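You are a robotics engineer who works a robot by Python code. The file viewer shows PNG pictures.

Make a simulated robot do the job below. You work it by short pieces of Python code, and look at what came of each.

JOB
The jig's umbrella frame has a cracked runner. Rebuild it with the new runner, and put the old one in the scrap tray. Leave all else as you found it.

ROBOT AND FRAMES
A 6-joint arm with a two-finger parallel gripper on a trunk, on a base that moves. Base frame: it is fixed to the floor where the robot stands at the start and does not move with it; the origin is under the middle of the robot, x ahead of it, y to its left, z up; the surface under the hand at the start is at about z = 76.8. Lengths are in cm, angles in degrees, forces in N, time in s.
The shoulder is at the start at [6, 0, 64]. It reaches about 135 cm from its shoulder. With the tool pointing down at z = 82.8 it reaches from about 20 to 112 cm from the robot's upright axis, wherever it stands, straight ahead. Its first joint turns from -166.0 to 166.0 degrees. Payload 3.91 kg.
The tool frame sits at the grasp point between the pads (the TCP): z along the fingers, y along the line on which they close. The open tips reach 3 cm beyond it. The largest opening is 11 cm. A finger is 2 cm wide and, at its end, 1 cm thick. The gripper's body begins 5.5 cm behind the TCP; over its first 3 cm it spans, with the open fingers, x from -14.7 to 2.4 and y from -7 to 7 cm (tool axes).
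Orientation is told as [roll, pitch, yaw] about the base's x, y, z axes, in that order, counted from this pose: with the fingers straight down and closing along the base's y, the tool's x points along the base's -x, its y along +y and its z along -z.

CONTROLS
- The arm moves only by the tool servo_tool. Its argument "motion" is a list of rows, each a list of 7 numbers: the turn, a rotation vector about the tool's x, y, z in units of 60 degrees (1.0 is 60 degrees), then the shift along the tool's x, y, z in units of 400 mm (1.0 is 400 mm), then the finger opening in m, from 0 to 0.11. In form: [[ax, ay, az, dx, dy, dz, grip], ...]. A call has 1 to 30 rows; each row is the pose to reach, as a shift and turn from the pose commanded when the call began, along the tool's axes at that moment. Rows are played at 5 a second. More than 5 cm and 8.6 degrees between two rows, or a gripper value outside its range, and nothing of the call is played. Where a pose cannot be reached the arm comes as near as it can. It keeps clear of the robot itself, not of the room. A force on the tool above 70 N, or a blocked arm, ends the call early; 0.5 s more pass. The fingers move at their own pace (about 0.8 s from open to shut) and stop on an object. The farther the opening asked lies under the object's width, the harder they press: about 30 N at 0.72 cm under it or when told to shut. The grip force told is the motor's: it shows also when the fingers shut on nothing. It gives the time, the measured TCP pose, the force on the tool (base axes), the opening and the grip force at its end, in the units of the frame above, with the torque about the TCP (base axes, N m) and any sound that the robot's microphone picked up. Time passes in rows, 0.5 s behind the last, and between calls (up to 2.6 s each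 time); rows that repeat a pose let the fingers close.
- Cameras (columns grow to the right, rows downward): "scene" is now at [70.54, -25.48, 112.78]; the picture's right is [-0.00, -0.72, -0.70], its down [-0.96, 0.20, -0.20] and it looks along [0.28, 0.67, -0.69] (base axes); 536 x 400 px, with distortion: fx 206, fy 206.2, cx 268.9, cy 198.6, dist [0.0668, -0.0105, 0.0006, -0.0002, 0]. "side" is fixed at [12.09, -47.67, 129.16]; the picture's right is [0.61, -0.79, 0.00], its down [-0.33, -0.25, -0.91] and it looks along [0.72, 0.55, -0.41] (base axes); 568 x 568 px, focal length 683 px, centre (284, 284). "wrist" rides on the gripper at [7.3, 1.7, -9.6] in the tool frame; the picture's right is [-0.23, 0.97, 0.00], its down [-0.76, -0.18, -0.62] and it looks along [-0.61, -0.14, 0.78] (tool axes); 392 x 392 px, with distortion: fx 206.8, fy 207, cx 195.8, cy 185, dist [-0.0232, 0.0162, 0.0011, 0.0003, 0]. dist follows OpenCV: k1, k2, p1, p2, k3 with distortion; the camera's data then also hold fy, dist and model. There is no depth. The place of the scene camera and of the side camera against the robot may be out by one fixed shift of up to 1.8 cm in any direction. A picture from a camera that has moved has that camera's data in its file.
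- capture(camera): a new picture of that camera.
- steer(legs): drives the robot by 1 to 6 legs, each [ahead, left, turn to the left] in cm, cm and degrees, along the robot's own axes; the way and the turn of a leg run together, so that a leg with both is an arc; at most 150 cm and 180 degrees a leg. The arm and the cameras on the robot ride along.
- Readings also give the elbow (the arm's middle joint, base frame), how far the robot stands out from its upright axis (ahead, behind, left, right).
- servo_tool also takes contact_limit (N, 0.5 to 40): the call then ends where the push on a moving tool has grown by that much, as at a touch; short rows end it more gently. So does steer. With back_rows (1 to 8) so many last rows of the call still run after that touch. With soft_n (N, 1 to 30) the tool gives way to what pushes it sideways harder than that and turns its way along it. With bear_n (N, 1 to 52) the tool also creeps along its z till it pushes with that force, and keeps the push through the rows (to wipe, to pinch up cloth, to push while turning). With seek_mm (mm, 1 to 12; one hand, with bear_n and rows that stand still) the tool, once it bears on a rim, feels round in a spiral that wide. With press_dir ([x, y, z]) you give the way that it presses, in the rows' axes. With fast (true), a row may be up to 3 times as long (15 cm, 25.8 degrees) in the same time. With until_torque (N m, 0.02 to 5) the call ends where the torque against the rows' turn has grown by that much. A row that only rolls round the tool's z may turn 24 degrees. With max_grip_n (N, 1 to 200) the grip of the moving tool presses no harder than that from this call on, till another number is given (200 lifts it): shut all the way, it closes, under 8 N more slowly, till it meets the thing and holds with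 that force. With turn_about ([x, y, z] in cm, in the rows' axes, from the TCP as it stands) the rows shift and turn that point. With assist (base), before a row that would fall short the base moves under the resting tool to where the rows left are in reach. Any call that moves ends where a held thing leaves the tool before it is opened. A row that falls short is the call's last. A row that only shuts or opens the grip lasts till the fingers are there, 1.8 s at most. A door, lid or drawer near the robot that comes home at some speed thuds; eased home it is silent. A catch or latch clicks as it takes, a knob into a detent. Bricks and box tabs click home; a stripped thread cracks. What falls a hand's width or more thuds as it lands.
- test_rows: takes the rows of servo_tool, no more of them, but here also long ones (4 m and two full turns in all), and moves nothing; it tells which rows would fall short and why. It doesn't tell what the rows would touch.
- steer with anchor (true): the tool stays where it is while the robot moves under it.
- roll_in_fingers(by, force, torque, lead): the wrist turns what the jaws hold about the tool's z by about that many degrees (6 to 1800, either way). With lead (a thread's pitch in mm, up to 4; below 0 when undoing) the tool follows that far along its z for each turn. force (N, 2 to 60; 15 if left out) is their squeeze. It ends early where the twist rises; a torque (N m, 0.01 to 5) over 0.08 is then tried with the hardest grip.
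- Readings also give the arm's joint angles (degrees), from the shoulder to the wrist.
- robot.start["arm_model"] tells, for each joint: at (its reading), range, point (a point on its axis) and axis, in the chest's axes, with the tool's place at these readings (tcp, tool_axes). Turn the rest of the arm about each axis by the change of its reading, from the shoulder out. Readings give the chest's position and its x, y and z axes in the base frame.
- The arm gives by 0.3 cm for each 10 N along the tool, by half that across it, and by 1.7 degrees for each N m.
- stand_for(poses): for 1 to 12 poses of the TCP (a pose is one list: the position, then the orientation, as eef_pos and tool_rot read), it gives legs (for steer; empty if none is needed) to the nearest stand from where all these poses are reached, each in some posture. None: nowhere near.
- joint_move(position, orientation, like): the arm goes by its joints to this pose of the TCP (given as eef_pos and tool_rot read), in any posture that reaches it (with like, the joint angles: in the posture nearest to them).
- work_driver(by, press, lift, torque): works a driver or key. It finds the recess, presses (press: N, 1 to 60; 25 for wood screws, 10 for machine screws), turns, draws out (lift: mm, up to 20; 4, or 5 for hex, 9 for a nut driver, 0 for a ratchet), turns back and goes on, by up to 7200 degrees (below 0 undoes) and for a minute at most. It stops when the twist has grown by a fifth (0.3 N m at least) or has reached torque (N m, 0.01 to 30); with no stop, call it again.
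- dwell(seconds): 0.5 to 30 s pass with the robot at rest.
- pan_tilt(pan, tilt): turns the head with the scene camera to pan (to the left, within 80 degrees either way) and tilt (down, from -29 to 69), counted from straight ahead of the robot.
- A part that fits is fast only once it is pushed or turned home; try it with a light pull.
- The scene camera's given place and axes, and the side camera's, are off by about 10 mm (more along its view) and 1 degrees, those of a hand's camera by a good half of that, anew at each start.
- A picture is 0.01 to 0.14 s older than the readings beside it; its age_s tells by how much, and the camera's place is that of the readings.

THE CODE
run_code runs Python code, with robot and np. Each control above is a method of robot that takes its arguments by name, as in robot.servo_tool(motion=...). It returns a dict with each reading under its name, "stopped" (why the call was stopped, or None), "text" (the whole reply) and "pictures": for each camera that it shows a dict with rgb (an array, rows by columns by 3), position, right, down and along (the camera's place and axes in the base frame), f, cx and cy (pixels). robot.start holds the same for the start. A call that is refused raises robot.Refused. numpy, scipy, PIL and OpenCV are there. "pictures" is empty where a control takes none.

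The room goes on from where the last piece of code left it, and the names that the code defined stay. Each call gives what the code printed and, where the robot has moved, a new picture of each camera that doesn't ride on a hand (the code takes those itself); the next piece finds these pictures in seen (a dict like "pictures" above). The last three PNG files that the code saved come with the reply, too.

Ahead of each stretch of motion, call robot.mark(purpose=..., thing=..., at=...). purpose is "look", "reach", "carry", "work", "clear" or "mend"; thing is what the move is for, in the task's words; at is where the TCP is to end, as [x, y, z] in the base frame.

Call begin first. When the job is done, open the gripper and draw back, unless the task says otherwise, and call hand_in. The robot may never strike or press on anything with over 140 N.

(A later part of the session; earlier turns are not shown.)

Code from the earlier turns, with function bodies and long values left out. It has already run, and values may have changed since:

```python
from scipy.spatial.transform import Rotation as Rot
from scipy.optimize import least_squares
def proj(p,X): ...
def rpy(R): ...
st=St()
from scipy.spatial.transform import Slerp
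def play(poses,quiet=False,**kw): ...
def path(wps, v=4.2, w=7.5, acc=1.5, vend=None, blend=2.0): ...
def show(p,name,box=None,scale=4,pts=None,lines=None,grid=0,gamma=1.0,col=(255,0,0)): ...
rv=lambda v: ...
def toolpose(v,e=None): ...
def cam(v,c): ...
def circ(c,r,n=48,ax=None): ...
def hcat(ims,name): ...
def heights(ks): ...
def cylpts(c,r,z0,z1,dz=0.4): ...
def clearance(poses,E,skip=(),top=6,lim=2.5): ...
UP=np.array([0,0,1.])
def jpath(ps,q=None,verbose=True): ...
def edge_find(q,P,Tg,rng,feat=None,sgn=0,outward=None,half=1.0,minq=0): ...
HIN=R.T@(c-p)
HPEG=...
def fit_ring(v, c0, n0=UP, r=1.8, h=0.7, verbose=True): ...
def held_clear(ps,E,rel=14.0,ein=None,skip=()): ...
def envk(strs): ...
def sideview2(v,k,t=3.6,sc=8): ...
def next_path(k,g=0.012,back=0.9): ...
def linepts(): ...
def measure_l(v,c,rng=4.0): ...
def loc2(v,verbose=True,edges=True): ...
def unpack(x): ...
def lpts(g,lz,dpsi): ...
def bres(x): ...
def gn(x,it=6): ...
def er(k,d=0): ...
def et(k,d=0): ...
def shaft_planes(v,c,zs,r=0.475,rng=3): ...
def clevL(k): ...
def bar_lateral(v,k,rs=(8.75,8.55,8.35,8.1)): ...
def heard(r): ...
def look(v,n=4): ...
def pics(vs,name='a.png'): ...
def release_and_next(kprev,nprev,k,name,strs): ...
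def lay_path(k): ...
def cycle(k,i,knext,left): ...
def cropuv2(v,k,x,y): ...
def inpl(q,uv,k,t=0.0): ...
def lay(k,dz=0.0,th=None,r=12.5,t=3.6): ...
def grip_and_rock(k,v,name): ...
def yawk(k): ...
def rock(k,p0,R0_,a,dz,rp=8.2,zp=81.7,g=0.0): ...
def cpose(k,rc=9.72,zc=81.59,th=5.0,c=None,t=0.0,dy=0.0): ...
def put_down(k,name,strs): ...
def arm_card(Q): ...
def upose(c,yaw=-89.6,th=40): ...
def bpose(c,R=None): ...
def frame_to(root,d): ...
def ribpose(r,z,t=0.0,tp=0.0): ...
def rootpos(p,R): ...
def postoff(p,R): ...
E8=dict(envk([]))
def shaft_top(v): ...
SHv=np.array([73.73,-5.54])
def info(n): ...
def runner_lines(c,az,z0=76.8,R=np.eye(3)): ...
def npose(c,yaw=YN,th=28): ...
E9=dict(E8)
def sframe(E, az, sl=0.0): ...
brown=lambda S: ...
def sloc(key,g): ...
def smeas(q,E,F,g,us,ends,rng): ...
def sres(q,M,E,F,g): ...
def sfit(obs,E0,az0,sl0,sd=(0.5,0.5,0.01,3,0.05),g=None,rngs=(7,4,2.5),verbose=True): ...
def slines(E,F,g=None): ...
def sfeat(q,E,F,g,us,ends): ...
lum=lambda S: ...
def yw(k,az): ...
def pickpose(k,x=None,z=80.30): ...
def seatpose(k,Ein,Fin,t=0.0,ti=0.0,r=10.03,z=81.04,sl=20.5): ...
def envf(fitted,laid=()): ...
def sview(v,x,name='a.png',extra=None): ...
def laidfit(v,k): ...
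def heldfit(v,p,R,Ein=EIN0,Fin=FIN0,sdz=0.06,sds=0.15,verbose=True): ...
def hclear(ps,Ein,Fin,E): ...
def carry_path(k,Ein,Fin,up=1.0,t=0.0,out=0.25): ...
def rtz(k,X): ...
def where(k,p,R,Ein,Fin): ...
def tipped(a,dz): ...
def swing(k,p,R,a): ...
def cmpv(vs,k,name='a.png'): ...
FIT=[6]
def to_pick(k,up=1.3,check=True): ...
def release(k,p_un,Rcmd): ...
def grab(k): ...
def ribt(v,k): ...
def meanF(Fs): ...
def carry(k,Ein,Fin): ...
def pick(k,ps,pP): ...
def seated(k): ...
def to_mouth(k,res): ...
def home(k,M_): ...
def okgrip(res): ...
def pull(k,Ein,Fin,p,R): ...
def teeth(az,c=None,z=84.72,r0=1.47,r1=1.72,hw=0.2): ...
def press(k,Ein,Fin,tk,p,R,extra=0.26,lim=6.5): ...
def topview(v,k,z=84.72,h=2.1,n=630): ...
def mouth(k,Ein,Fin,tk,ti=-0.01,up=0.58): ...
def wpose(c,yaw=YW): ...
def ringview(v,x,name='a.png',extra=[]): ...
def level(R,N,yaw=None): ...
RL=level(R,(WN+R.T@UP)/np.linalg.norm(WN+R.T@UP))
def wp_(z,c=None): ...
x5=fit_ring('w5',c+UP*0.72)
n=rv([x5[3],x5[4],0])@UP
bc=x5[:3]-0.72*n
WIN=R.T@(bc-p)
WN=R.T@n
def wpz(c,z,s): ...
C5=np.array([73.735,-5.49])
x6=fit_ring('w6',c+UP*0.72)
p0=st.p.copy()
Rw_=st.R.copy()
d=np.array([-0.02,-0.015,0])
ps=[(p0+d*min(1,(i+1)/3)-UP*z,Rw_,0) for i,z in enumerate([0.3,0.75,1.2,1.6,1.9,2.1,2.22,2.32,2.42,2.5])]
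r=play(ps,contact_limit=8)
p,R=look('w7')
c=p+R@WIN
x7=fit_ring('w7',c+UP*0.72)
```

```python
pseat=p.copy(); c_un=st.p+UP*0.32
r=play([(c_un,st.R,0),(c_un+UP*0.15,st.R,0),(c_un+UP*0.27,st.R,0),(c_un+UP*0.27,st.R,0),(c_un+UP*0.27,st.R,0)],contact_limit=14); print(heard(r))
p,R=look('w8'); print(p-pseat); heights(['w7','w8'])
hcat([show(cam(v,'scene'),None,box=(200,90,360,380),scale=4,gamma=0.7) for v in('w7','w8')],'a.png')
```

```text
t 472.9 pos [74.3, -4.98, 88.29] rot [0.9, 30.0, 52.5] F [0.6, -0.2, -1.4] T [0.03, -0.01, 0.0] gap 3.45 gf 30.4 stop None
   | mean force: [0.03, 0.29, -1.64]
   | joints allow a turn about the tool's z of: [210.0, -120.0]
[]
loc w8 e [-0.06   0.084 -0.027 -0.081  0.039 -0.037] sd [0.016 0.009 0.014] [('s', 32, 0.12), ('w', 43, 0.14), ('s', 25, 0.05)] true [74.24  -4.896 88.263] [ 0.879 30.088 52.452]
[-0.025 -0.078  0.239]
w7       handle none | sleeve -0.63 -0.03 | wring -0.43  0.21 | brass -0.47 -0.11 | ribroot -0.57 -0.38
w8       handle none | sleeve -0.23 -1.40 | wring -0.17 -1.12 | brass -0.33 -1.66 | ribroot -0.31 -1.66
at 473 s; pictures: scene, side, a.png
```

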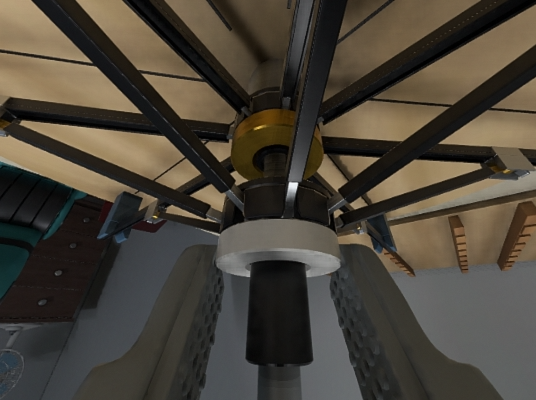

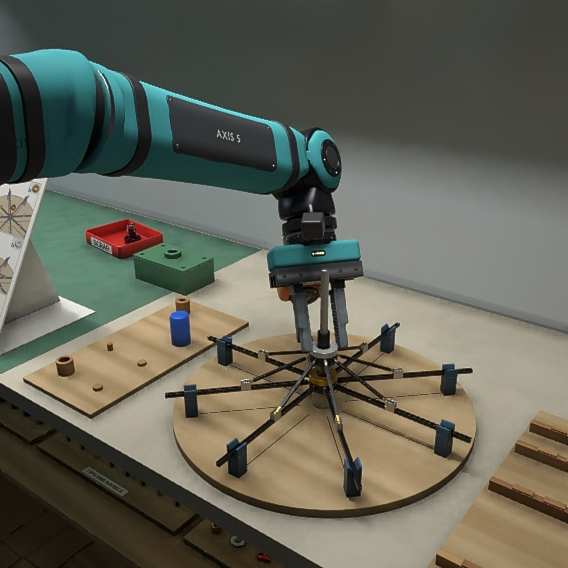

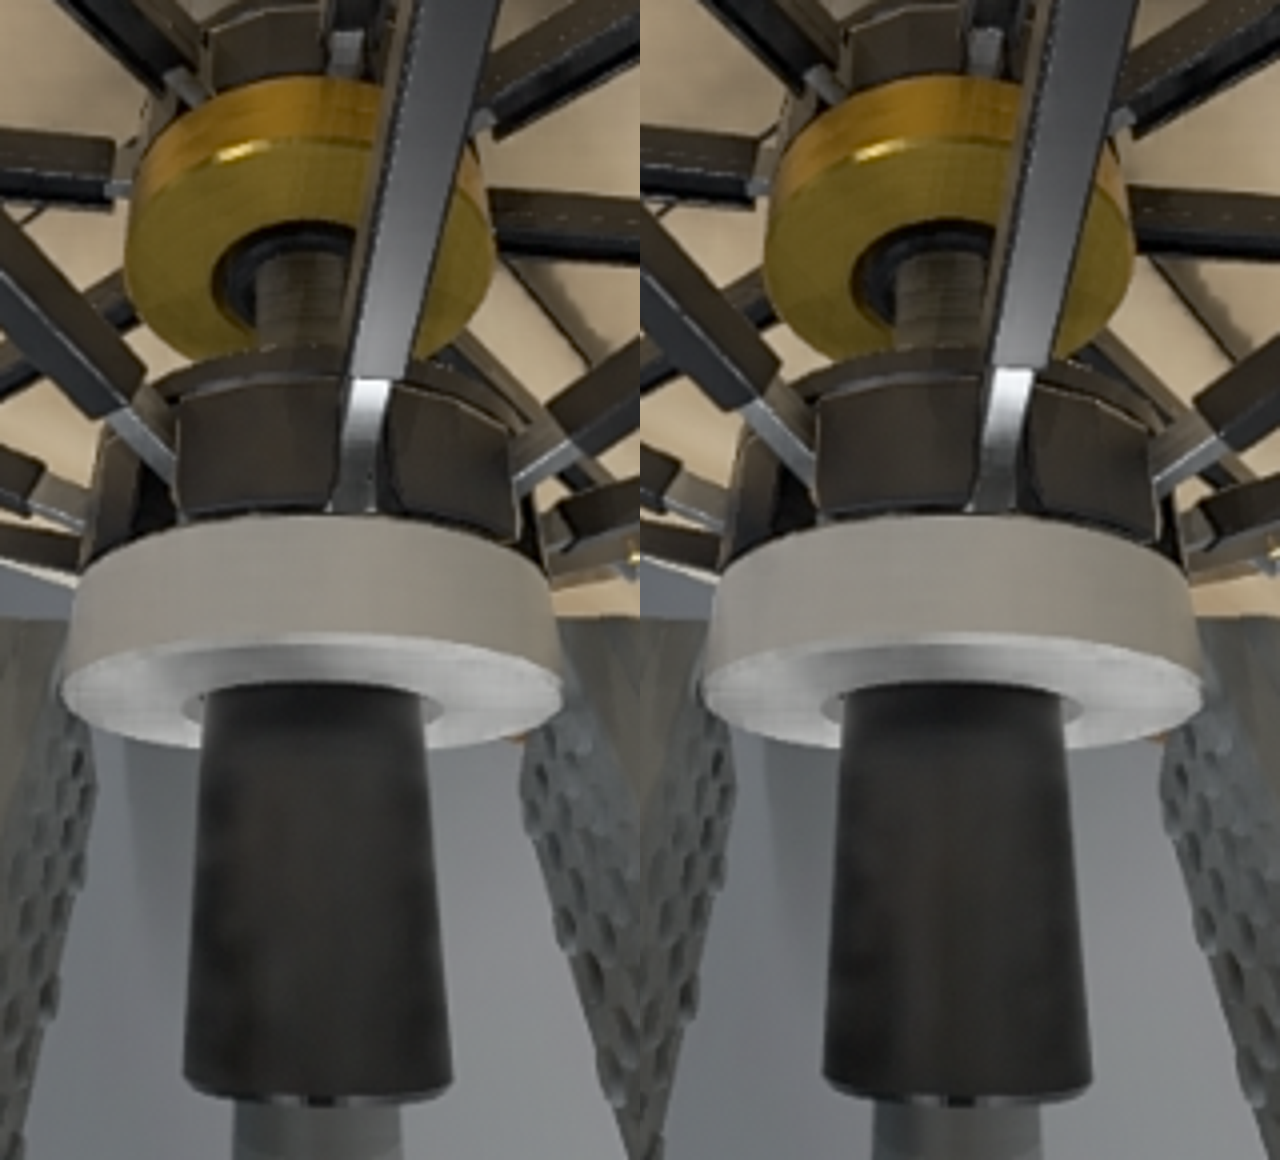

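```python
p0=st.p.copy()
r=play([(p0-UP*0.17+[0.01,0.04,0],st.R,0),(p0-UP*0.33+[0.02,0.06,0],st.R,0)],contact_limit=8); print(heard(r))
robot.mark(purpose='clear',thing='white ring',at=[float(x) for x in pseat+np.array([2,2.5,1.2])])
r=play([(st.p,st.R,0.046)]); print(heard(r))
p,R=look('w9'); st.p,st.R=p.copy(),R.copy(); x9=fit_ring('w9',x7[:3]); heights(['w9'])
EH=envf(FIT); EH['wring']=cylpts(SHv,1.8,84.85,85.6); EH['cup']=E9['cup']; EH['cup5']=E9['cup5']; EH['green']=E8['green']
PKc=toolpose('hpeg2')[0]; print(PKc,HPEG[0]); PH=np.array(HPEG[0]); RHn=HPEG[1]
b52=np.array([np.cos(np.radians(52)),np.sin(np.radians(52)),0]); Ra=st.R.copy(); Rs=Slerp([0,1],Rot.from_matrix([Ra,RHn]))
wps=[(p+UP*1.3+b52*0.5,Ra,0.046),(p+UP*2.0+b52*4.5,Rs(0.1).as_matrix(),0.046),(PH+np.array([0,-3,7.5]),Rs(0.93).as_matrix(),0.044),(PH+UP*6.0,RHn,0.044),(PH+UP*4.6,RHn,0.044)]
ps=path(wps,v=4.0,acc=1.0,vend=0.4,blend=2.5); print(len(ps))
clearance(path(wps,v=0.4,blend=2.5)[2:],EH,top=8); clearance([(PH+UP*z,RHn,0.044) for z in(0,2,4)],EH,top=4); Q=jpath(ps); print(arm_card(Q))
hcat([show(cam(v,'scene'),None,box=(200,90,360,380),scale=4,gamma=0.7) for v in('w7','w9')],'a.png')
```

```text
t 473.7 pos [74.24, -4.75, 87.96] rot [0.8, 30.2, 52.3] F [0.1, -2.0, -0.3] T [-0.1, 0.01, -0.01] gap 3.45 gf 30.1 stop None
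   | joints allow a turn about the tool's z of: [210.0, -120.0]
[]
t 474.2 pos [74.34, -4.65, 87.99] rot [0.9, 30.3, 52.5] F [0.2, 1.0, -0.2] T [0.01, 0.02, -0.01] gap 4.64 gf 0.0 stop None
   | mean force: [-0.44, -0.25, 0.14]
   | joints allow a turn about the tool's z of: [210.0, -120.0]
[]
loc w9 e [-0.039 -0.034  0.014 -0.1   -0.08   0.024] sd [0.016 0.009 0.015] [('s', 29, 0.19), ('w', 43, 0.18), ('s', 26, 0.07)] true [74.301 -4.684 88.004] [ 0.756 30.331 52.451]
ring [73.742 -5.479 85.582 -0.683  0.504] 0.1552314845992851 70
w9       handle none | sleeve -0.39 -0.11 | wring -0.24  0.04 | brass -0.44 -0.15 | ribroot -0.55 -0.45
[74.66  21.513 80.576] [74.658 21.49  80.62 ]
15
clear: [((0.64, 0), ('f-', 'wring')), ((0.85, 73), ('f+', 'hpeg')), ((0.89, 0), ('f+', 'wring')), ((0.9, 73), ('f-', 'hpeg')), ((1.28, 0), ('f-', 'runner')), ((1.47, 0), ('f+', 'runner')), ((1.68, 0), ('body', 'shaft')), ((1.7, 3), ('f-', 'shaft'))]
clear: [((0.67, 0), ('F+', 'hpeg')), ((0.67, 0), ('f+', 'hpeg')), ((0.73, 0), ('F-', 'hpeg')), ((0.73, 2), ('f-', 'hpeg'))]
q end [-17.  14.  96.   0.  70.  -6.] margin [147.  97.  51. 142.  21. 126.] maxstep [2. 1. 2. 4. 3. 6.] min|q5| 70.0
14.7
at 474 s; pictures: scene, side, a.png
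```

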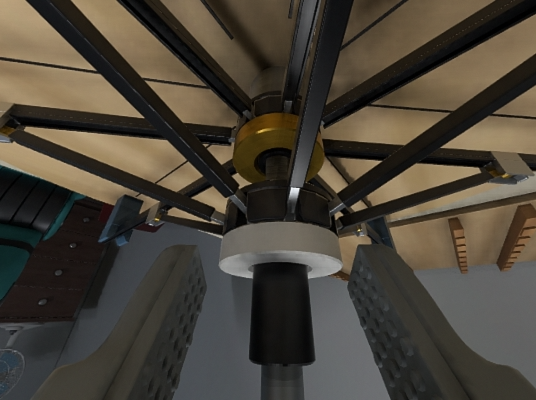

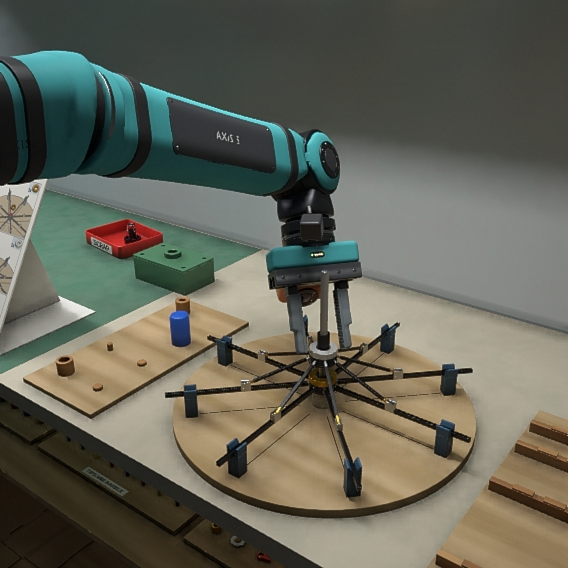

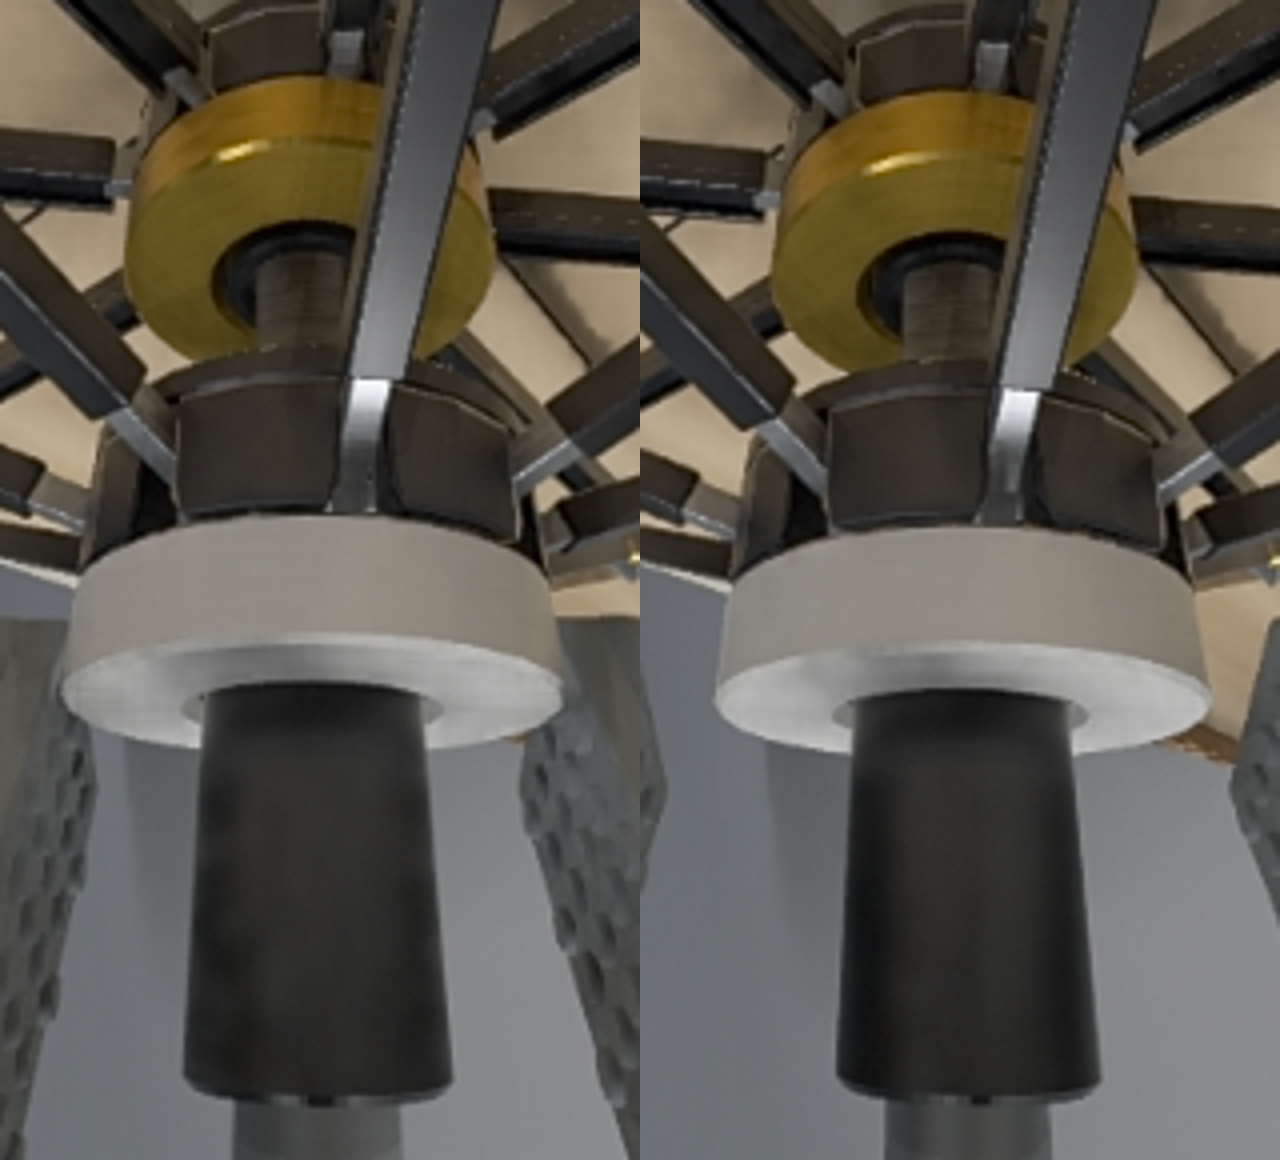

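```python
print(shaft_top('w9')); print(shaft_planes('w9','scene',[88.2,88.6],rng=5).round(3))
robot.mark(purpose='reach',thing='handle',at=[float(x) for x in PH])
r=play(ps)
p,R=look('d0'); print(p-st.p)
HC=(PH+RHn@HIN); print(HC)
def hfit(v,c0,H=4.85,r=1.5,verbose=True):
    # c0: bottom centre; fits x,y,z and lean from silhouettes
    qs,qw=cam(v,'scene'),cam(v,'wrist'); x=np.r_[c0,0,0]; blue=lambda S:(S[...,2]-S[...,0])/(S[...,2]+S[...,0]+25)
    def pts(x,q,zs,an):
        Q=rv([x[3],x[4],0]); d=x[:3]-q['position']; D=np.linalg.norm(d[:2]); a0=np.arctan2(-d[1],-d[0]); al=np.arccos(r/D); P=[];T=[];U=[]
        for s in(1,-1):
            u=np.array([np.cos(a0+s*al),np.sin(a0+s*al),0])
            for z in zs: P.append(u*r+UP*z); T.append(UP); U.append(u)
        for a in np.radians(an):
            u=np.array([np.cos(a0+a),np.sin(a0+a),0]); P.append(u*r); T.append(np.cross(UP,u)); U.append(u*0.3-UP)
        return x[:3]+np.array(P)@Q.T,np.array(T)@Q.T,np.array(U)@Q.T
    return pts,blue
def hlines(c,n=UP):
    Q=rv(np.degrees(np.cross(UP,n))); a=np.radians(np.arange(0,361,10))
    return [c+np.c_[r_*np.cos(a),r_*np.sin(a),0*a+z]@Q.T for r_,z in((1.5,0),(1.5,4.4),(1.1,4.85))]
hcat([show(cam('d0','scene'),None,box=(180,40,380,300),scale=3.8,gamma=0.7,lines=hlines(HC)),show(cam('d0','wrist'),None,box=(150,105,260,215),scale=9,lines=hlines(HC))],'a.png')
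```

```text
(array([73.731, -5.477, 96.   ]), np.float64(0.3384339114176764), 0.07, 26)
[[88.2   -0.018  0.489  0.815 -0.579]]
t 478.1 pos [74.78, 21.44, 85.23] rot [0.3, 0.0, 23.0] F [1.0, 0.2, 0.7] T [0.02, -0.01, 0.0] gap 4.43 gf 0.1 stop None
   | joints allow a turn about the tool's z of: [170.0, -160.0]
loc d0 e [-0.116 -0.02   0.018 -0.027 -0.008  0.121] sd [0.015 0.009 0.004] [('s', 72, 0.11), ('w', 58, 0.38)] true [74.664 21.42  85.248] [ 0.272  0.003 23.121]
[ 0.006 -0.07   0.028]
[74.583 21.455 76.748]
at 478 s; pictures: scene, side, a.png
```

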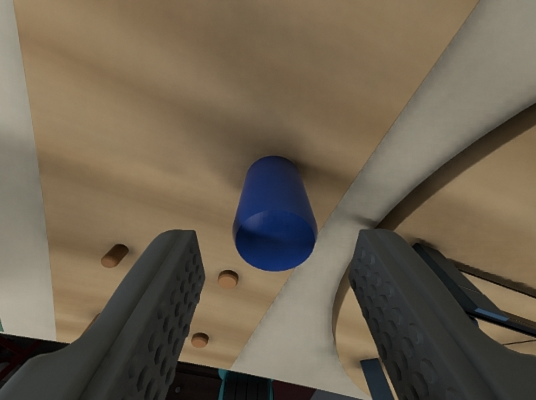

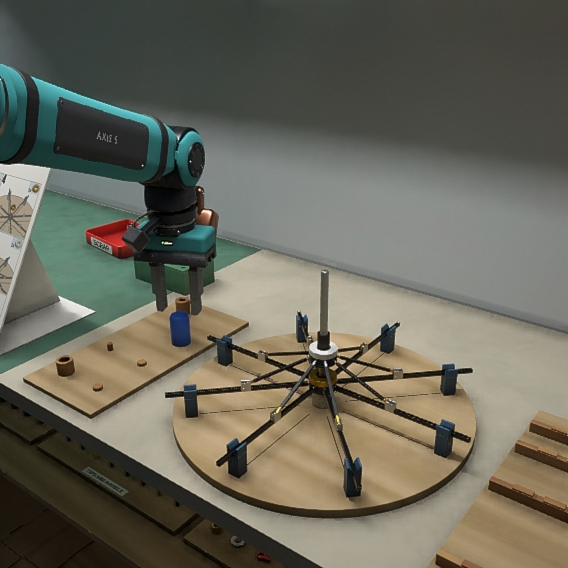

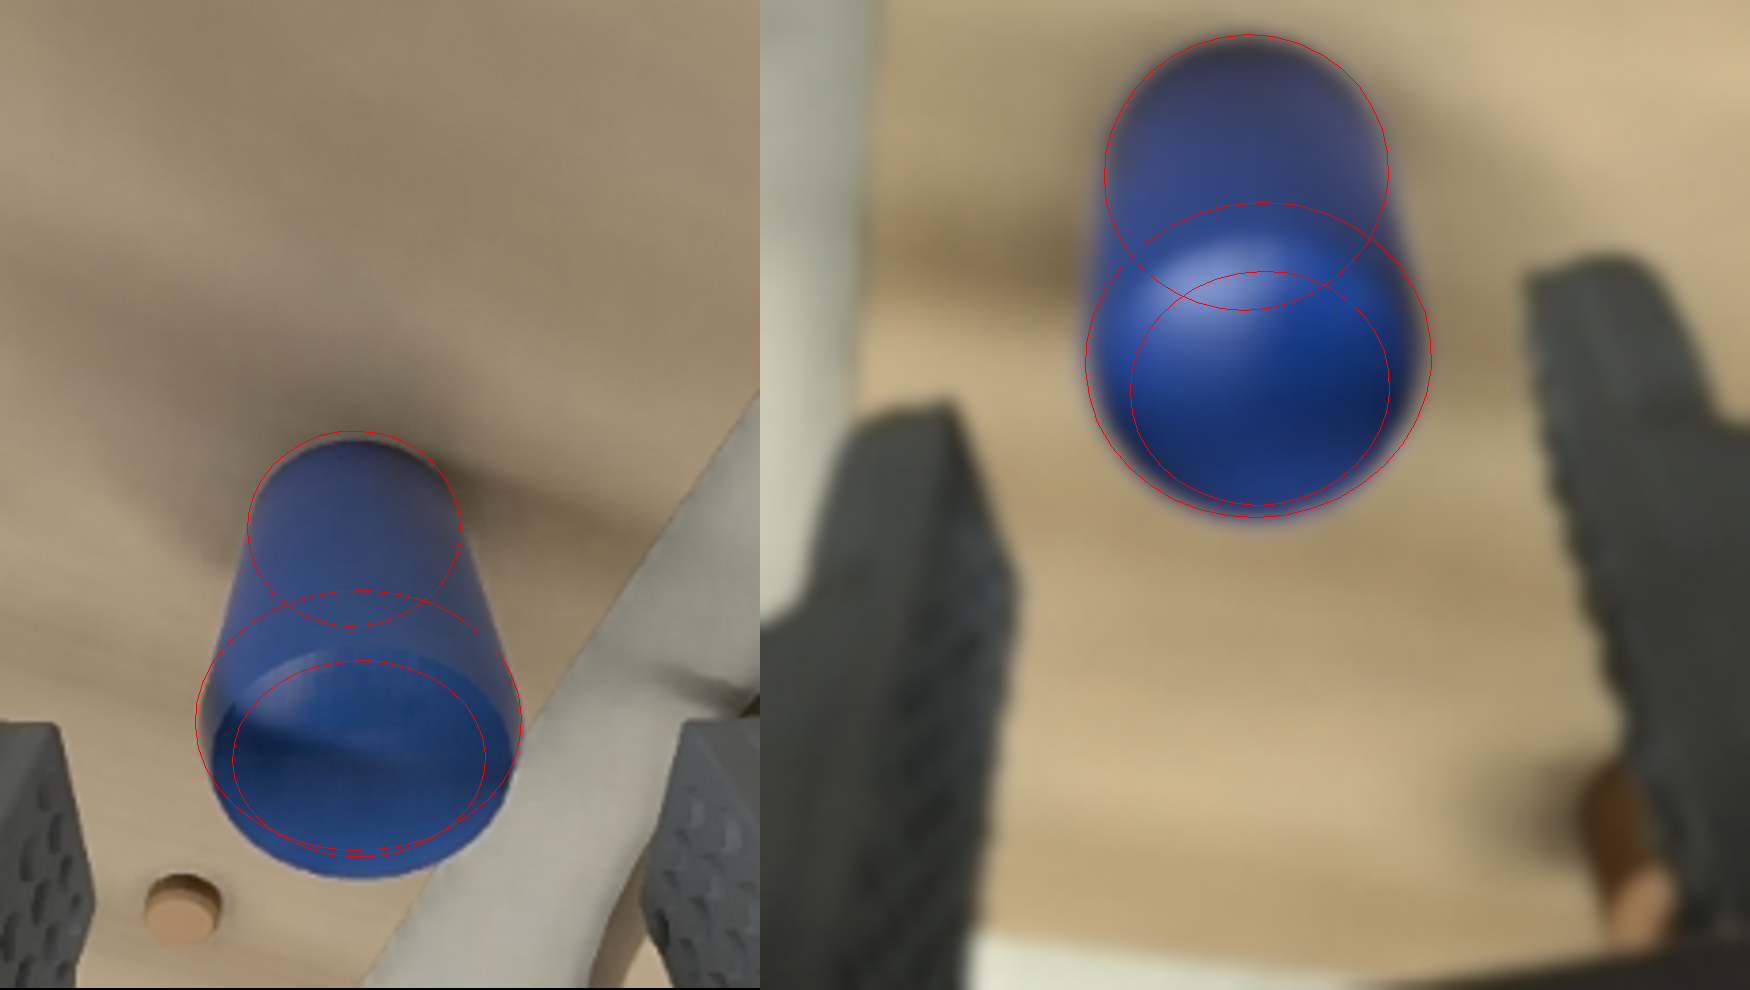

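```python
blue=lambda S:(S[...,2]-S[...,0])/(S[...,2]+S[...,0]+25)
def hfit(v,c0,zs=(0.4,1,1.6,2.2,2.8,3.4),r=1.5,sdz=0.03,sdl=1.0,rim=60,verbose=True):
    qs,qw=cam(v,'scene'),cam(v,'wrist'); x0=np.r_[c0,0,0,r]; x=x0.copy()
    def loc(q):
        d=np.array(c0)-q['position']; D=np.linalg.norm(d[:2]); a0=np.arctan2(-d[1],-d[0]); al=np.arccos(r/D); P=[];Z=[];T=[];U=[]
        for s in(1,-1):
            u=np.array([np.cos(a0+s*al),np.sin(a0+s*al),0])
            for z in zs: P.append(u); Z.append(z); T.append(UP); U.append(u)
        for a in np.radians(np.arange(-rim,rim+1,10)):
            u=np.array([np.cos(a0+a),np.sin(a0+a),0]); P.append(u); Z.append(0); T.append(np.cross(UP,u)); U.append(u*0.3-UP)
        return np.array(P),np.array(Z),np.array(T),np.array(U)
    W3=lambda x,P,Z:x[:3]+(P*x[5]+Z[:,None]*UP)@rv([x[3],x[4],0]).T
    for rng in(5,2.5):
        ms=[]
        for q in(qs,qw):
            P,Z,T,U=loc(q); e,nn,ok=edge_find(q,W3(x,P,Z),T,rng,blue,-1,U); ms.append((q,P[ok],Z[ok],e[ok],nn[ok]))
        f=lambda x:np.concatenate([((proj(q,W3(x,P,Z))-e)*nn).sum(1)/0.4 for q,P,Z,e,nn in ms]+[(x-x0)/np.array([1,1,sdz,sdl,sdl,0.05])])
        s=least_squares(f,x,loss='soft_l1',f_scale=1.0); x=s.x
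    if verbose: print('handle',x.round(3),round(float(np.median(np.abs(s.fun)))*0.4,2),[len(m[1]) for m in ms])
    return x
xh=hfit('d0',np.r_[HC[:2],76.78])
off=p-st.p; PH2=np.r_[xh[:2],80.62]; tg=PH2-off*0.6
r=play(path([(tg+UP*3.0,RHn,0.044),(tg,RHn,0.04)],v=1.4,acc=0.5,vend=0.25,blend=0.5),contact_limit=4)
p,R=look('d1'); print((R.T@(p-PH2)).round(2))
if not r['stopped'] and np.abs(p-PH2).max()<0.25:
    r=play([(st.p,st.R,0.0)])
    p,R=look('d2'); xh2=hfit('d2',xh[:3],zs=(),sdl=0.05,rim=50); HI2=R.T@(xh2[:3]-p); print(HI2)
    hcat([show(cam('d2','scene'),None,box=(180,140,380,400),scale=3.8,gamma=0.7,lines=hlines(xh2[:3])[:1]),show(cam('d2','wrist'),None,box=(150,105,260,215),scale=9,lines=hlines(xh2[:3])[:1])],'a.png')
```

```text
handle [74.579 21.441 76.976  0.138  0.046  1.447] 0.16 [25, 25]
t 480.7 pos [74.69, 21.35, 80.61] rot [0.2, -0.1, 22.9] F [0.4, 1.0, -0.1] T [0.0, 0.01, -0.01] gap 4.0 gf 0.0 stop None
   | joints allow a turn about the tool's z of: [170.0, -160.0]
loc d1 e [ 0.102  0.053  0.151 -0.051 -0.054 -0.023] sd [0.041 0.009 0.007] [('s', 9, 0.2), ('w', 40, 0.26)] true [74.792 21.403 80.761] [ 0.131 -0.13  22.877]
[-0.18 -0.12 -0.14]
t 481.3 pos [74.69, 21.38, 80.58] rot [0.1, 0.0, 22.9] F [-0.2, 0.0, 0.0] T [-0.04, 0.01, -0.01] gap 2.91 gf 30.4 stop None
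   | mean force: [-0.07, -0.18, -0.06]
   | joints allow a turn about the tool's z of: [170.0, -160.0]
loc d2 e [ 0.101  0.045  0.121  0.012 -0.034 -0.028] sd [0.043 0.008 0.006] [('s', 8, 0.16), ('w', 41, 0.22)] true [74.791 21.425 80.701] [ 0.098 -0.036 22.872]
handle [74.689 21.381 76.988 -0.    -0.001  1.487] 0.11 [11, 11]
[ 0.113 -0.007  3.713]
at 481 s; pictures: scene, side, a.png
```

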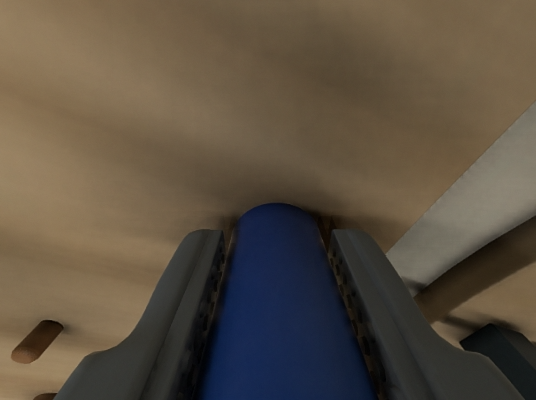

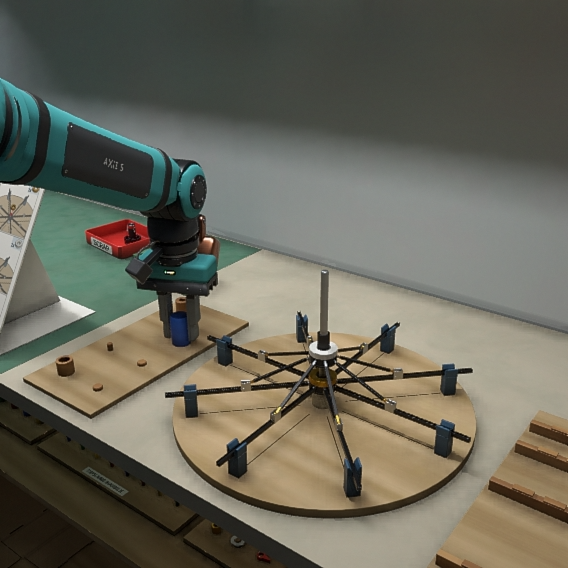

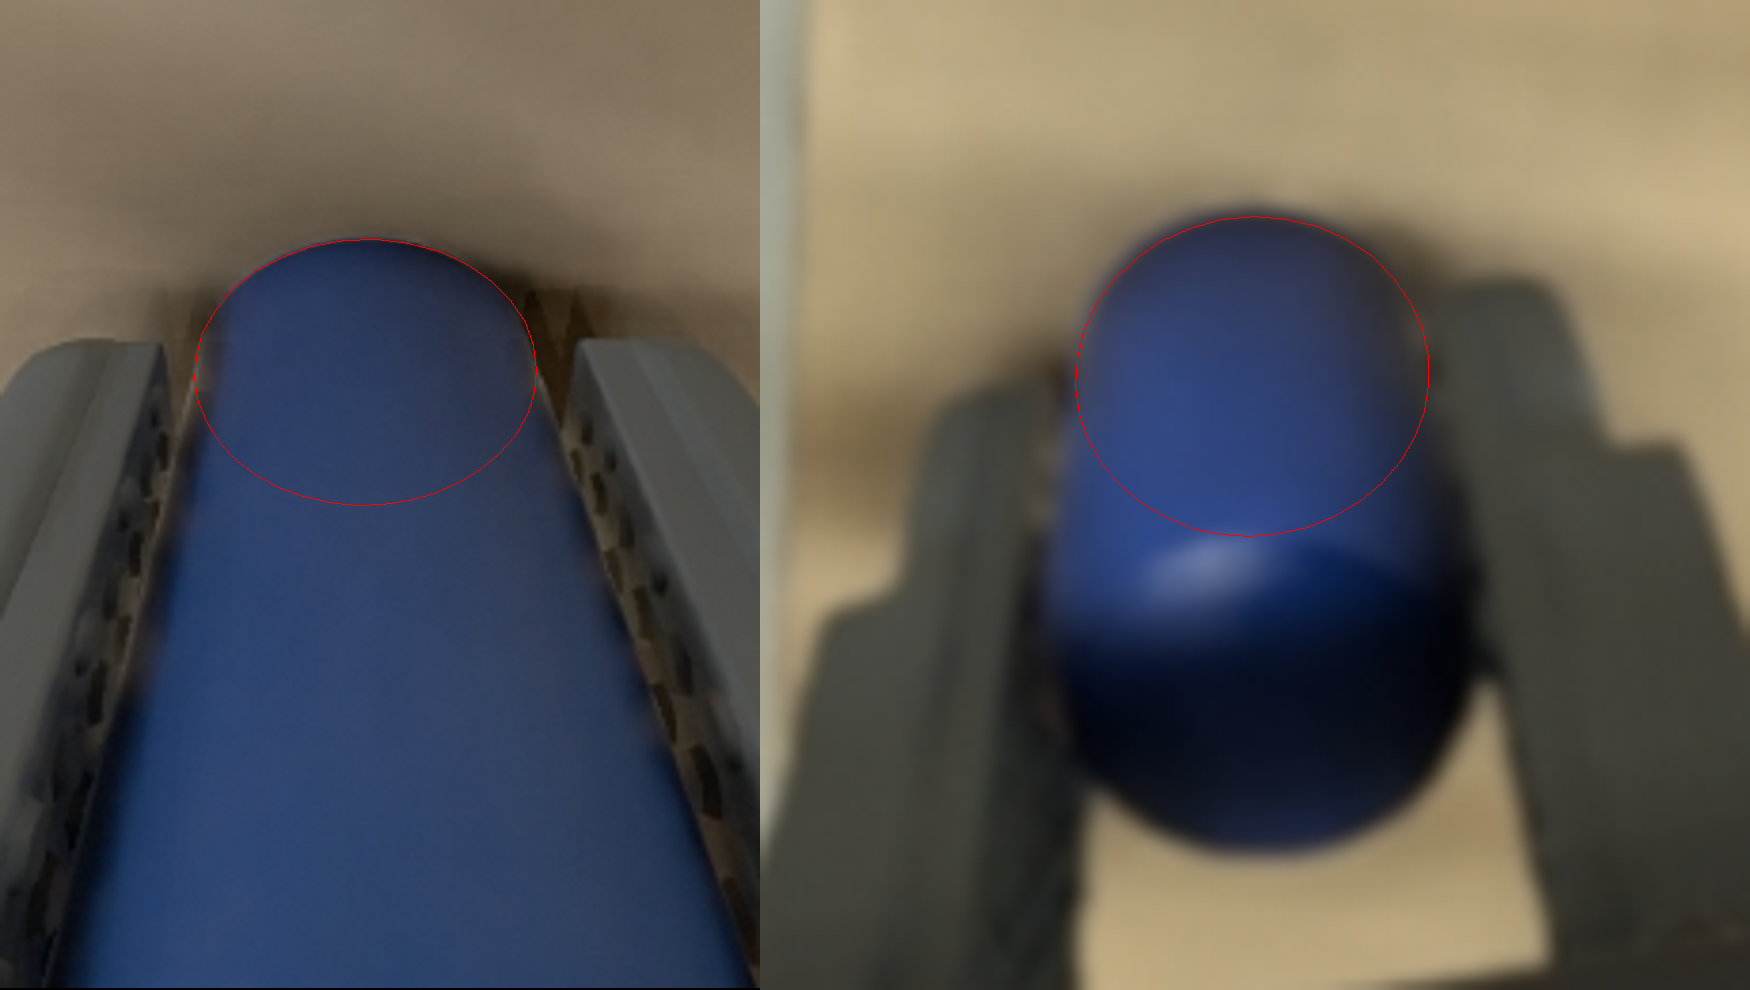

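```python
st.p,st.R=p.copy(),R.copy()
HI=np.array([0.113,-0.005,3.92]); HN=R.T@UP; RHL=level(R,HN); CT=np.array([73.73,-5.475])
def hp_(z,c=None): return np.r_[CT if c is None else c,z]-RHL@HI
pT=hp_(96.6); p0=st.p.copy()
wps=[(p0+UP*4.0,st.R,0),(p0+np.array([0,-6,14]),RHL,0),(pT+np.array([0,6.5,2.8]),RHL,0),(pT+UP*2.2,RHL,0),(pT,RHL,0)]
ps=path(wps,v=4.2,acc=1.0,vend=0.35,blend=3.2); print(len(ps))
pf=path(wps,v=0.6,blend=3.2); EH2={k:v for k,v in EH.items() if k!='hpeg'}; clearance([(a,b,0.029) for a,b,c in pf][3:],EH2,top=5); Q=jpath(ps); print(arm_card(Q))
B=np.array([a+b@HI for a,b,g in pf]); d=np.linalg.norm(B[:,:2]-SHv,axis=1); print(B[d<3,2].min(), B[np.linalg.norm(B[:,:2]-B[0,:2],axis=1)>0.1,2].min())
robot.mark(purpose='carry',thing='handle',at=[float(x) for x in hp_(94.15)])
r=play(ps)
p,R=look('d3'); c=p+R@HI; xh3=hfit('d3',c+UP*0.2,zs=(),sdl=0.05,rim=50); print(c,R.T@(xh3[:3]-p),p-st.p)
for cn in('scene','wrist'): print(cn,shaft_planes('d3',cn,[89,90,91,92,93,94,95] ,rng=4).round(3))
L=hlines(xh3[:3])[:1]+[circ(np.r_[CT,96],0.49),circ(np.r_[CT,93],0.49),circ(np.r_[CT,90],0.49)]
hcat([show(cam('d3','scene'),None,box=(190,60,370,320),scale=3.8,gamma=0.7,lines=L),show(cam('d3','wrist'),None,box=(150,70,260,180),scale=9,lines=L)],'a.png')
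```

```text
18
clear: [((1.77, 65), ('f-', 'shaft')), ((1.84, 65), ('f+', 'shaft'))]
q end [  5.   8.  87.   0.  84. -28.] margin [147.  92.  48. 164.  28. 144.] maxstep [3. 1. 2. 0. 3. 3.] min|q5| 65.0
15.0
96.6 80.26571767942453
t 485.9 pos [73.63, -5.61, 100.34] rot [0.2, 0.0, 22.9] F [-0.2, 0.6, -0.8] T [0.01, 0.02, 0.04] gap 2.91 gf 29.9 stop None
   | joints allow a turn about the tool's z of: [200.0, -140.0]
loc d3 e [ 0.01   0.057  0.081 -0.019 -0.041  0.149] sd [0.025 0.014 0.005] [('s', 108, 0.1), ('w', 117, 0.13)] true [ 73.64   -5.553 100.421] [ 0.166 -0.03  23.049]
handle [73.527 -5.591 96.669  0.     0.     1.472] 0.22 [11, 11]
[73.536 -5.591 96.501] [ 0.121 -0.001  3.752] [-0.192 -0.12  -0.099]
scene [[89.    -0.082  0.581  0.432 -0.902]
 [90.    -0.028  0.654  0.432 -0.902]
 [92.     0.01   0.557  0.432 -0.902]
 [94.    -0.052  0.482  0.432 -0.902]]
wrist [[89.     0.08   0.643 -0.236  0.972]
 [92.    -0.205  0.616 -0.236  0.972]]
at 486 s; pictures: scene, side, a.png
```

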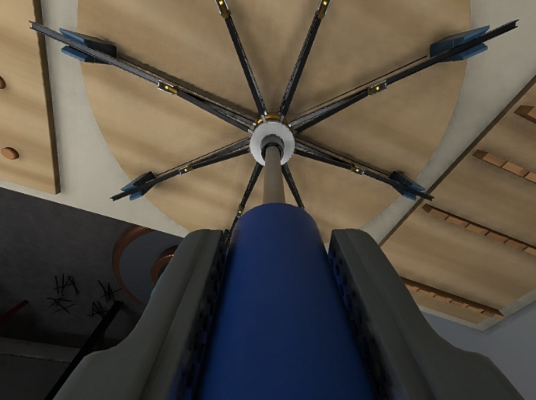

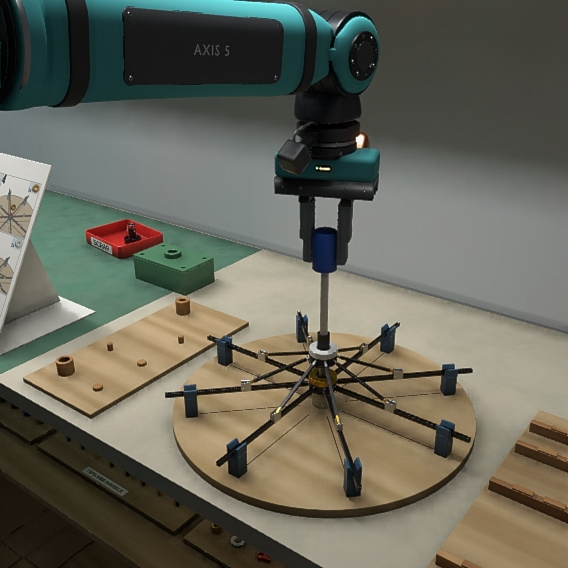

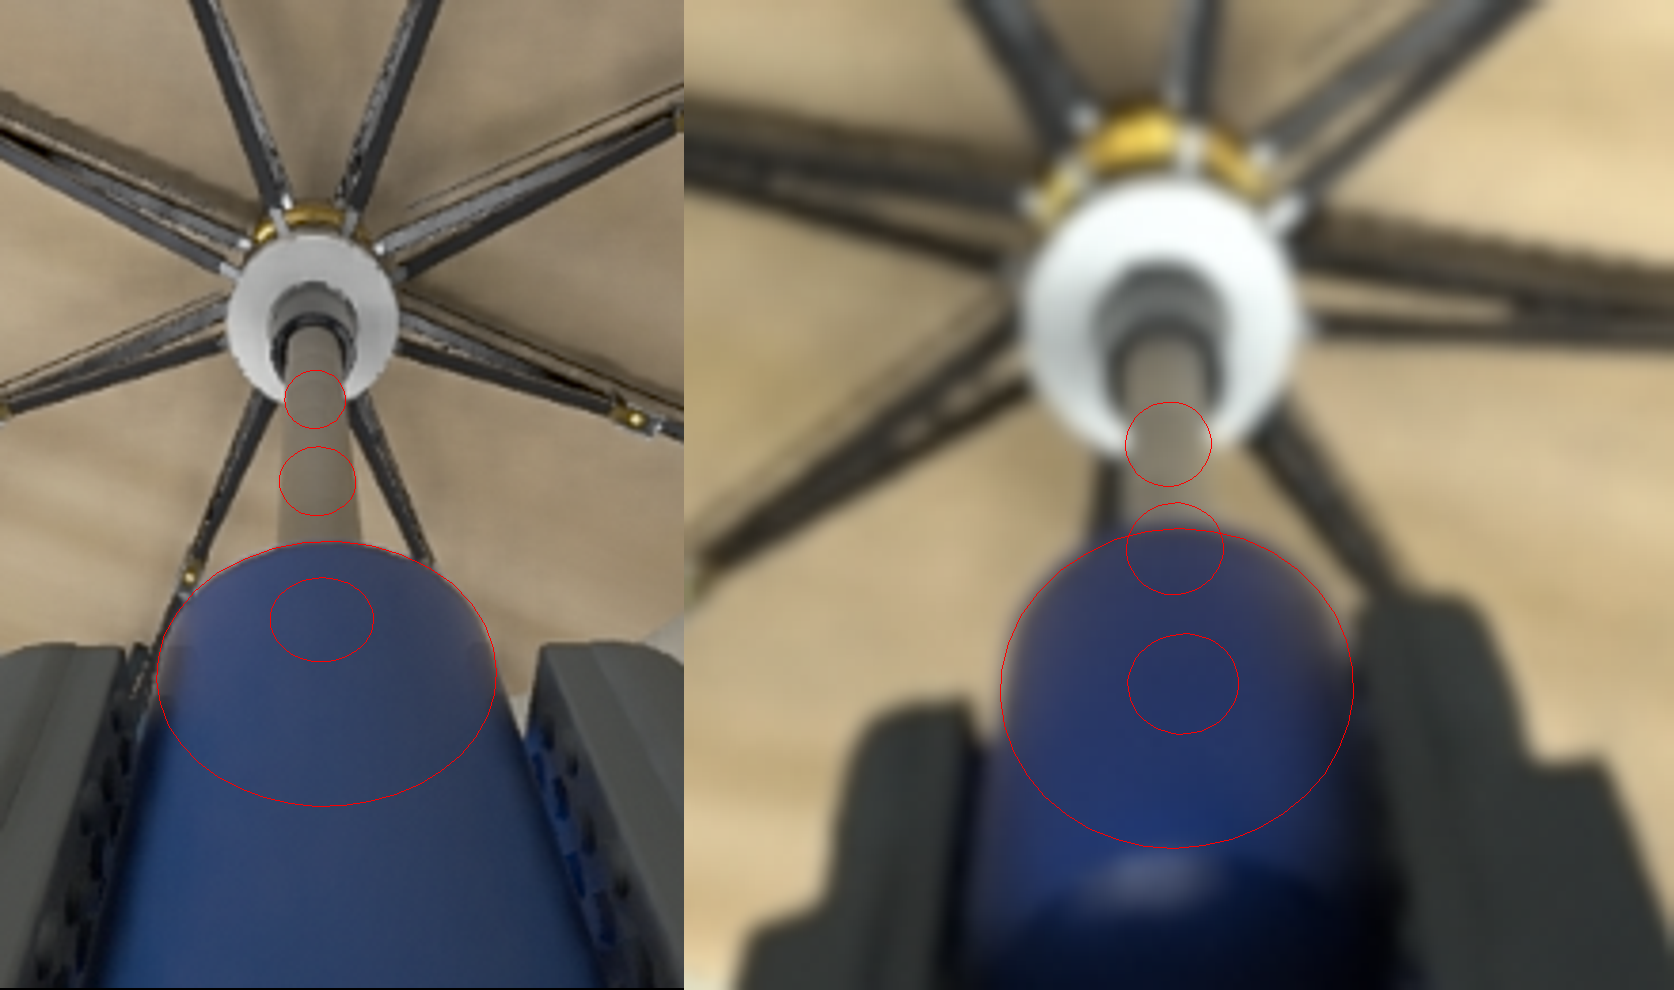

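```python
HI=np.array([0.118,-0.003,3.93]); c=p+R@HI; d=np.r_[CT-c[:2],0]*0.85; p0=st.p.copy(); print(d)
ps=[(p0+d*min(1,(i+1)/2)-UP*z,RHL,0) for i,z in enumerate([0.05,0.15,0.3,0.47,0.65,0.85,1.1,1.4,1.7,1.9])]
r=play(ps,contact_limit=3.5); print(heard(r))
p,R=look('d4'); c=p+R@HI; xh4=hfit('d4',c+UP*0.2,zs=(),sdl=0.05,rim=50); print(c,R.T@(xh4[:3]-p),p-st.p); heights(['d3','d4'])
```

```text
[0.17  0.099 0.   ]
t 488.5 pos [73.81, -5.32, 98.6] rot [0.2, 0.0, 22.9] F [-0.5, 0.0, -0.1] T [0.03, -0.01, -0.01] gap 2.91 gf 29.7 stop None
   | joints allow a turn about the tool's z of: [200.0, -140.0]
[]
loc d4 e [ 0.01  -0.047 -0.074 -0.012 -0.03   0.14 ] sd [0.023 0.014 0.004] [('s', 101, 0.09), ('w', 108, 0.12)] true [73.82  -5.367 98.526] [ 0.177 -0.022 23.04 ]
handle [73.703 -5.393 94.782  0.001 -0.     1.479] 0.25 [11, 11]
[73.709 -5.404 94.596] [0.119 0.01  3.744] [-0.183 -0.032 -0.094]
d3       handle -0.42 -17.34 | sleeve -0.36 -0.12 | wring -0.39 -0.08 | brass -0.34 -0.24 | ribroot -0.46 -0.47
d4       handle -0.98 -3.66 | sleeve -0.65 -0.12 | wring -0.59 -0.01 | brass -0.42 -0.24 | ribroot -0.47 -0.44
at 489 s; pictures: scene, side
```

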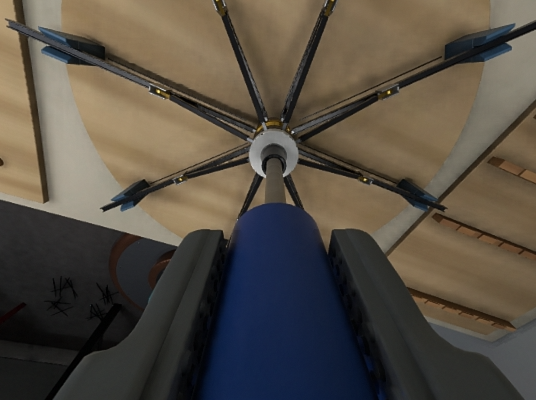

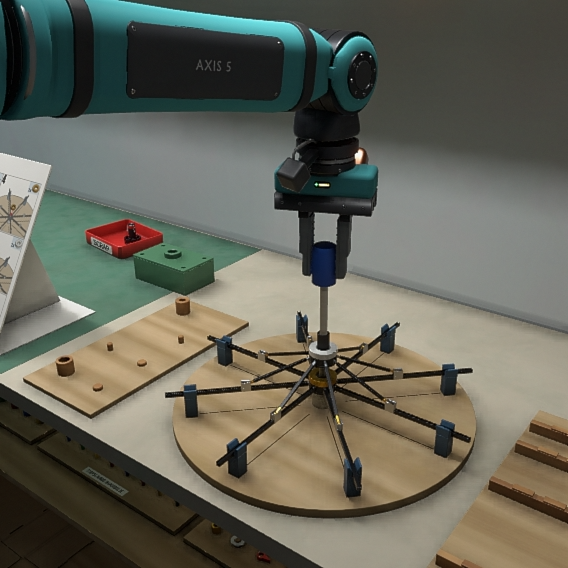

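```python
robot.mark(purpose='work',thing='handle',at=[float(x) for x in p-UP*0.48])
p0=st.p.copy(); d=np.array([0.02,-0.08,0])
ps=[(p0+d*min(1,(i+1)/2)-UP*z,RHL,0) for i,z in enumerate([0.15,0.3,0.42,0.53,0.63,0.72,0.8])]
r=play(ps,contact_limit=12); print(heard(r))
p,R=look('d5'); c=p+R@HI; xh5=hfit('d5',c+UP*0.2,zs=(),sdl=0.05,rim=50); print(c,R.T@(xh5[:3]-p),p-st.p); heights(['d5'])
```

```text
t 490.1 pos [73.86, -5.51, 97.99] rot [0.1, -0.1, 22.9] F [0.1, 0.2, 4.8] T [-0.02, -0.07, -0.03] gap 2.91 gf 30.1 stop None
   | joints allow a turn about the tool's z of: [200.0, -140.0]
   | heard: snap
['heard: snap']
loc d5 e [ 0.02   0.026  0.051 -0.076  0.042  0.138] sd [0.021 0.014 0.004] [('s', 100, 0.11), ('w', 105, 0.1), ('s', 4, 0.17)] true [73.88  -5.484 98.041] [ 0.046 -0.031 23.038]
handle [73.766 -5.511 94.302  0.001 -0.     1.481] 0.23 [11, 11]
[73.773 -5.529 94.111] [0.117 0.016 3.739] [-0.142 -0.069  0.221]
d5       handle  0.08  0.07 | sleeve -0.21 -0.01 | wring -0.27  0.01 | brass -0.35 -0.22 | ribroot -0.50 -0.40
at 490 s; pictures: scene, side
```

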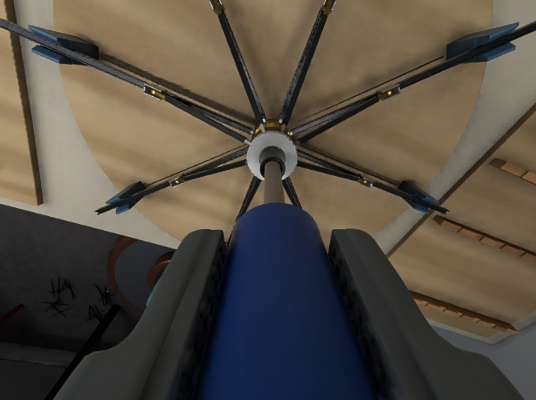

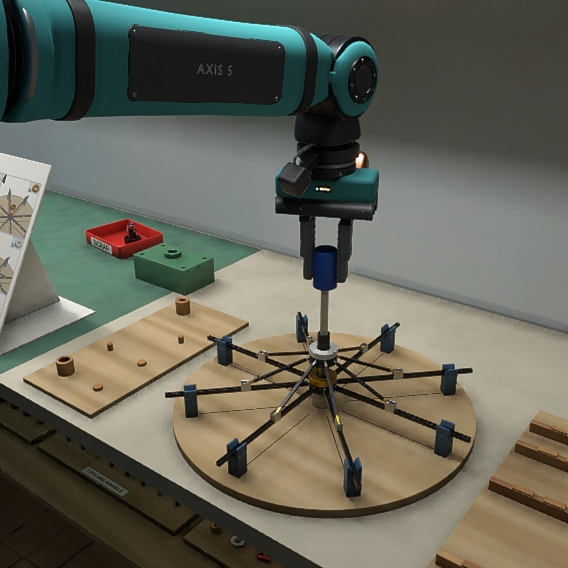

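```python
pseat=p.copy(); c_un=st.p+UP*0.29
r=play([(c_un,st.R,0),(c_un+UP*0.16,st.R,0),(c_un+UP*0.3,st.R,0),(c_un+UP*0.3,st.R,0),(c_un+UP*0.3,st.R,0)],contact_limit=14); print(heard(r))
p,R=look('d6'); print(p-pseat); heights(['d5','d6'])
```

```text
t 491.3 pos [73.88, -5.45, 98.21] rot [-0.1, -0.1, 23.0] F [-0.2, -0.4, -2.5] T [-0.12, -0.1, -0.01] gap 2.91 gf 30.1 stop None
   | mean force: [0.39, -0.62, -2.28]
   | joints allow a turn about the tool's z of: [200.0, -140.0]
[]
loc d6 e [-0.044 -0.011  0.018  0.041  0.039  0.041] sd [0.02  0.013 0.004] [('s', 100, 0.1), ('w', 108, 0.11), ('s', 7, 0.16)] true [73.836 -5.461 98.228] [-0.047 -0.08  23.041]
[-0.043  0.023  0.187]
d5       handle  0.08  0.07 | sleeve -0.21 -0.01 | wring -0.27  0.01 | brass -0.35 -0.22 | ribroot -0.50 -0.40
d6       handle -0.32 -1.29 | sleeve -0.34 -1.22 | wring -0.59 -1.21 | brass -0.51 -1.44 | ribroot -0.60 -1.45
at 491 s; pictures: scene, side
```

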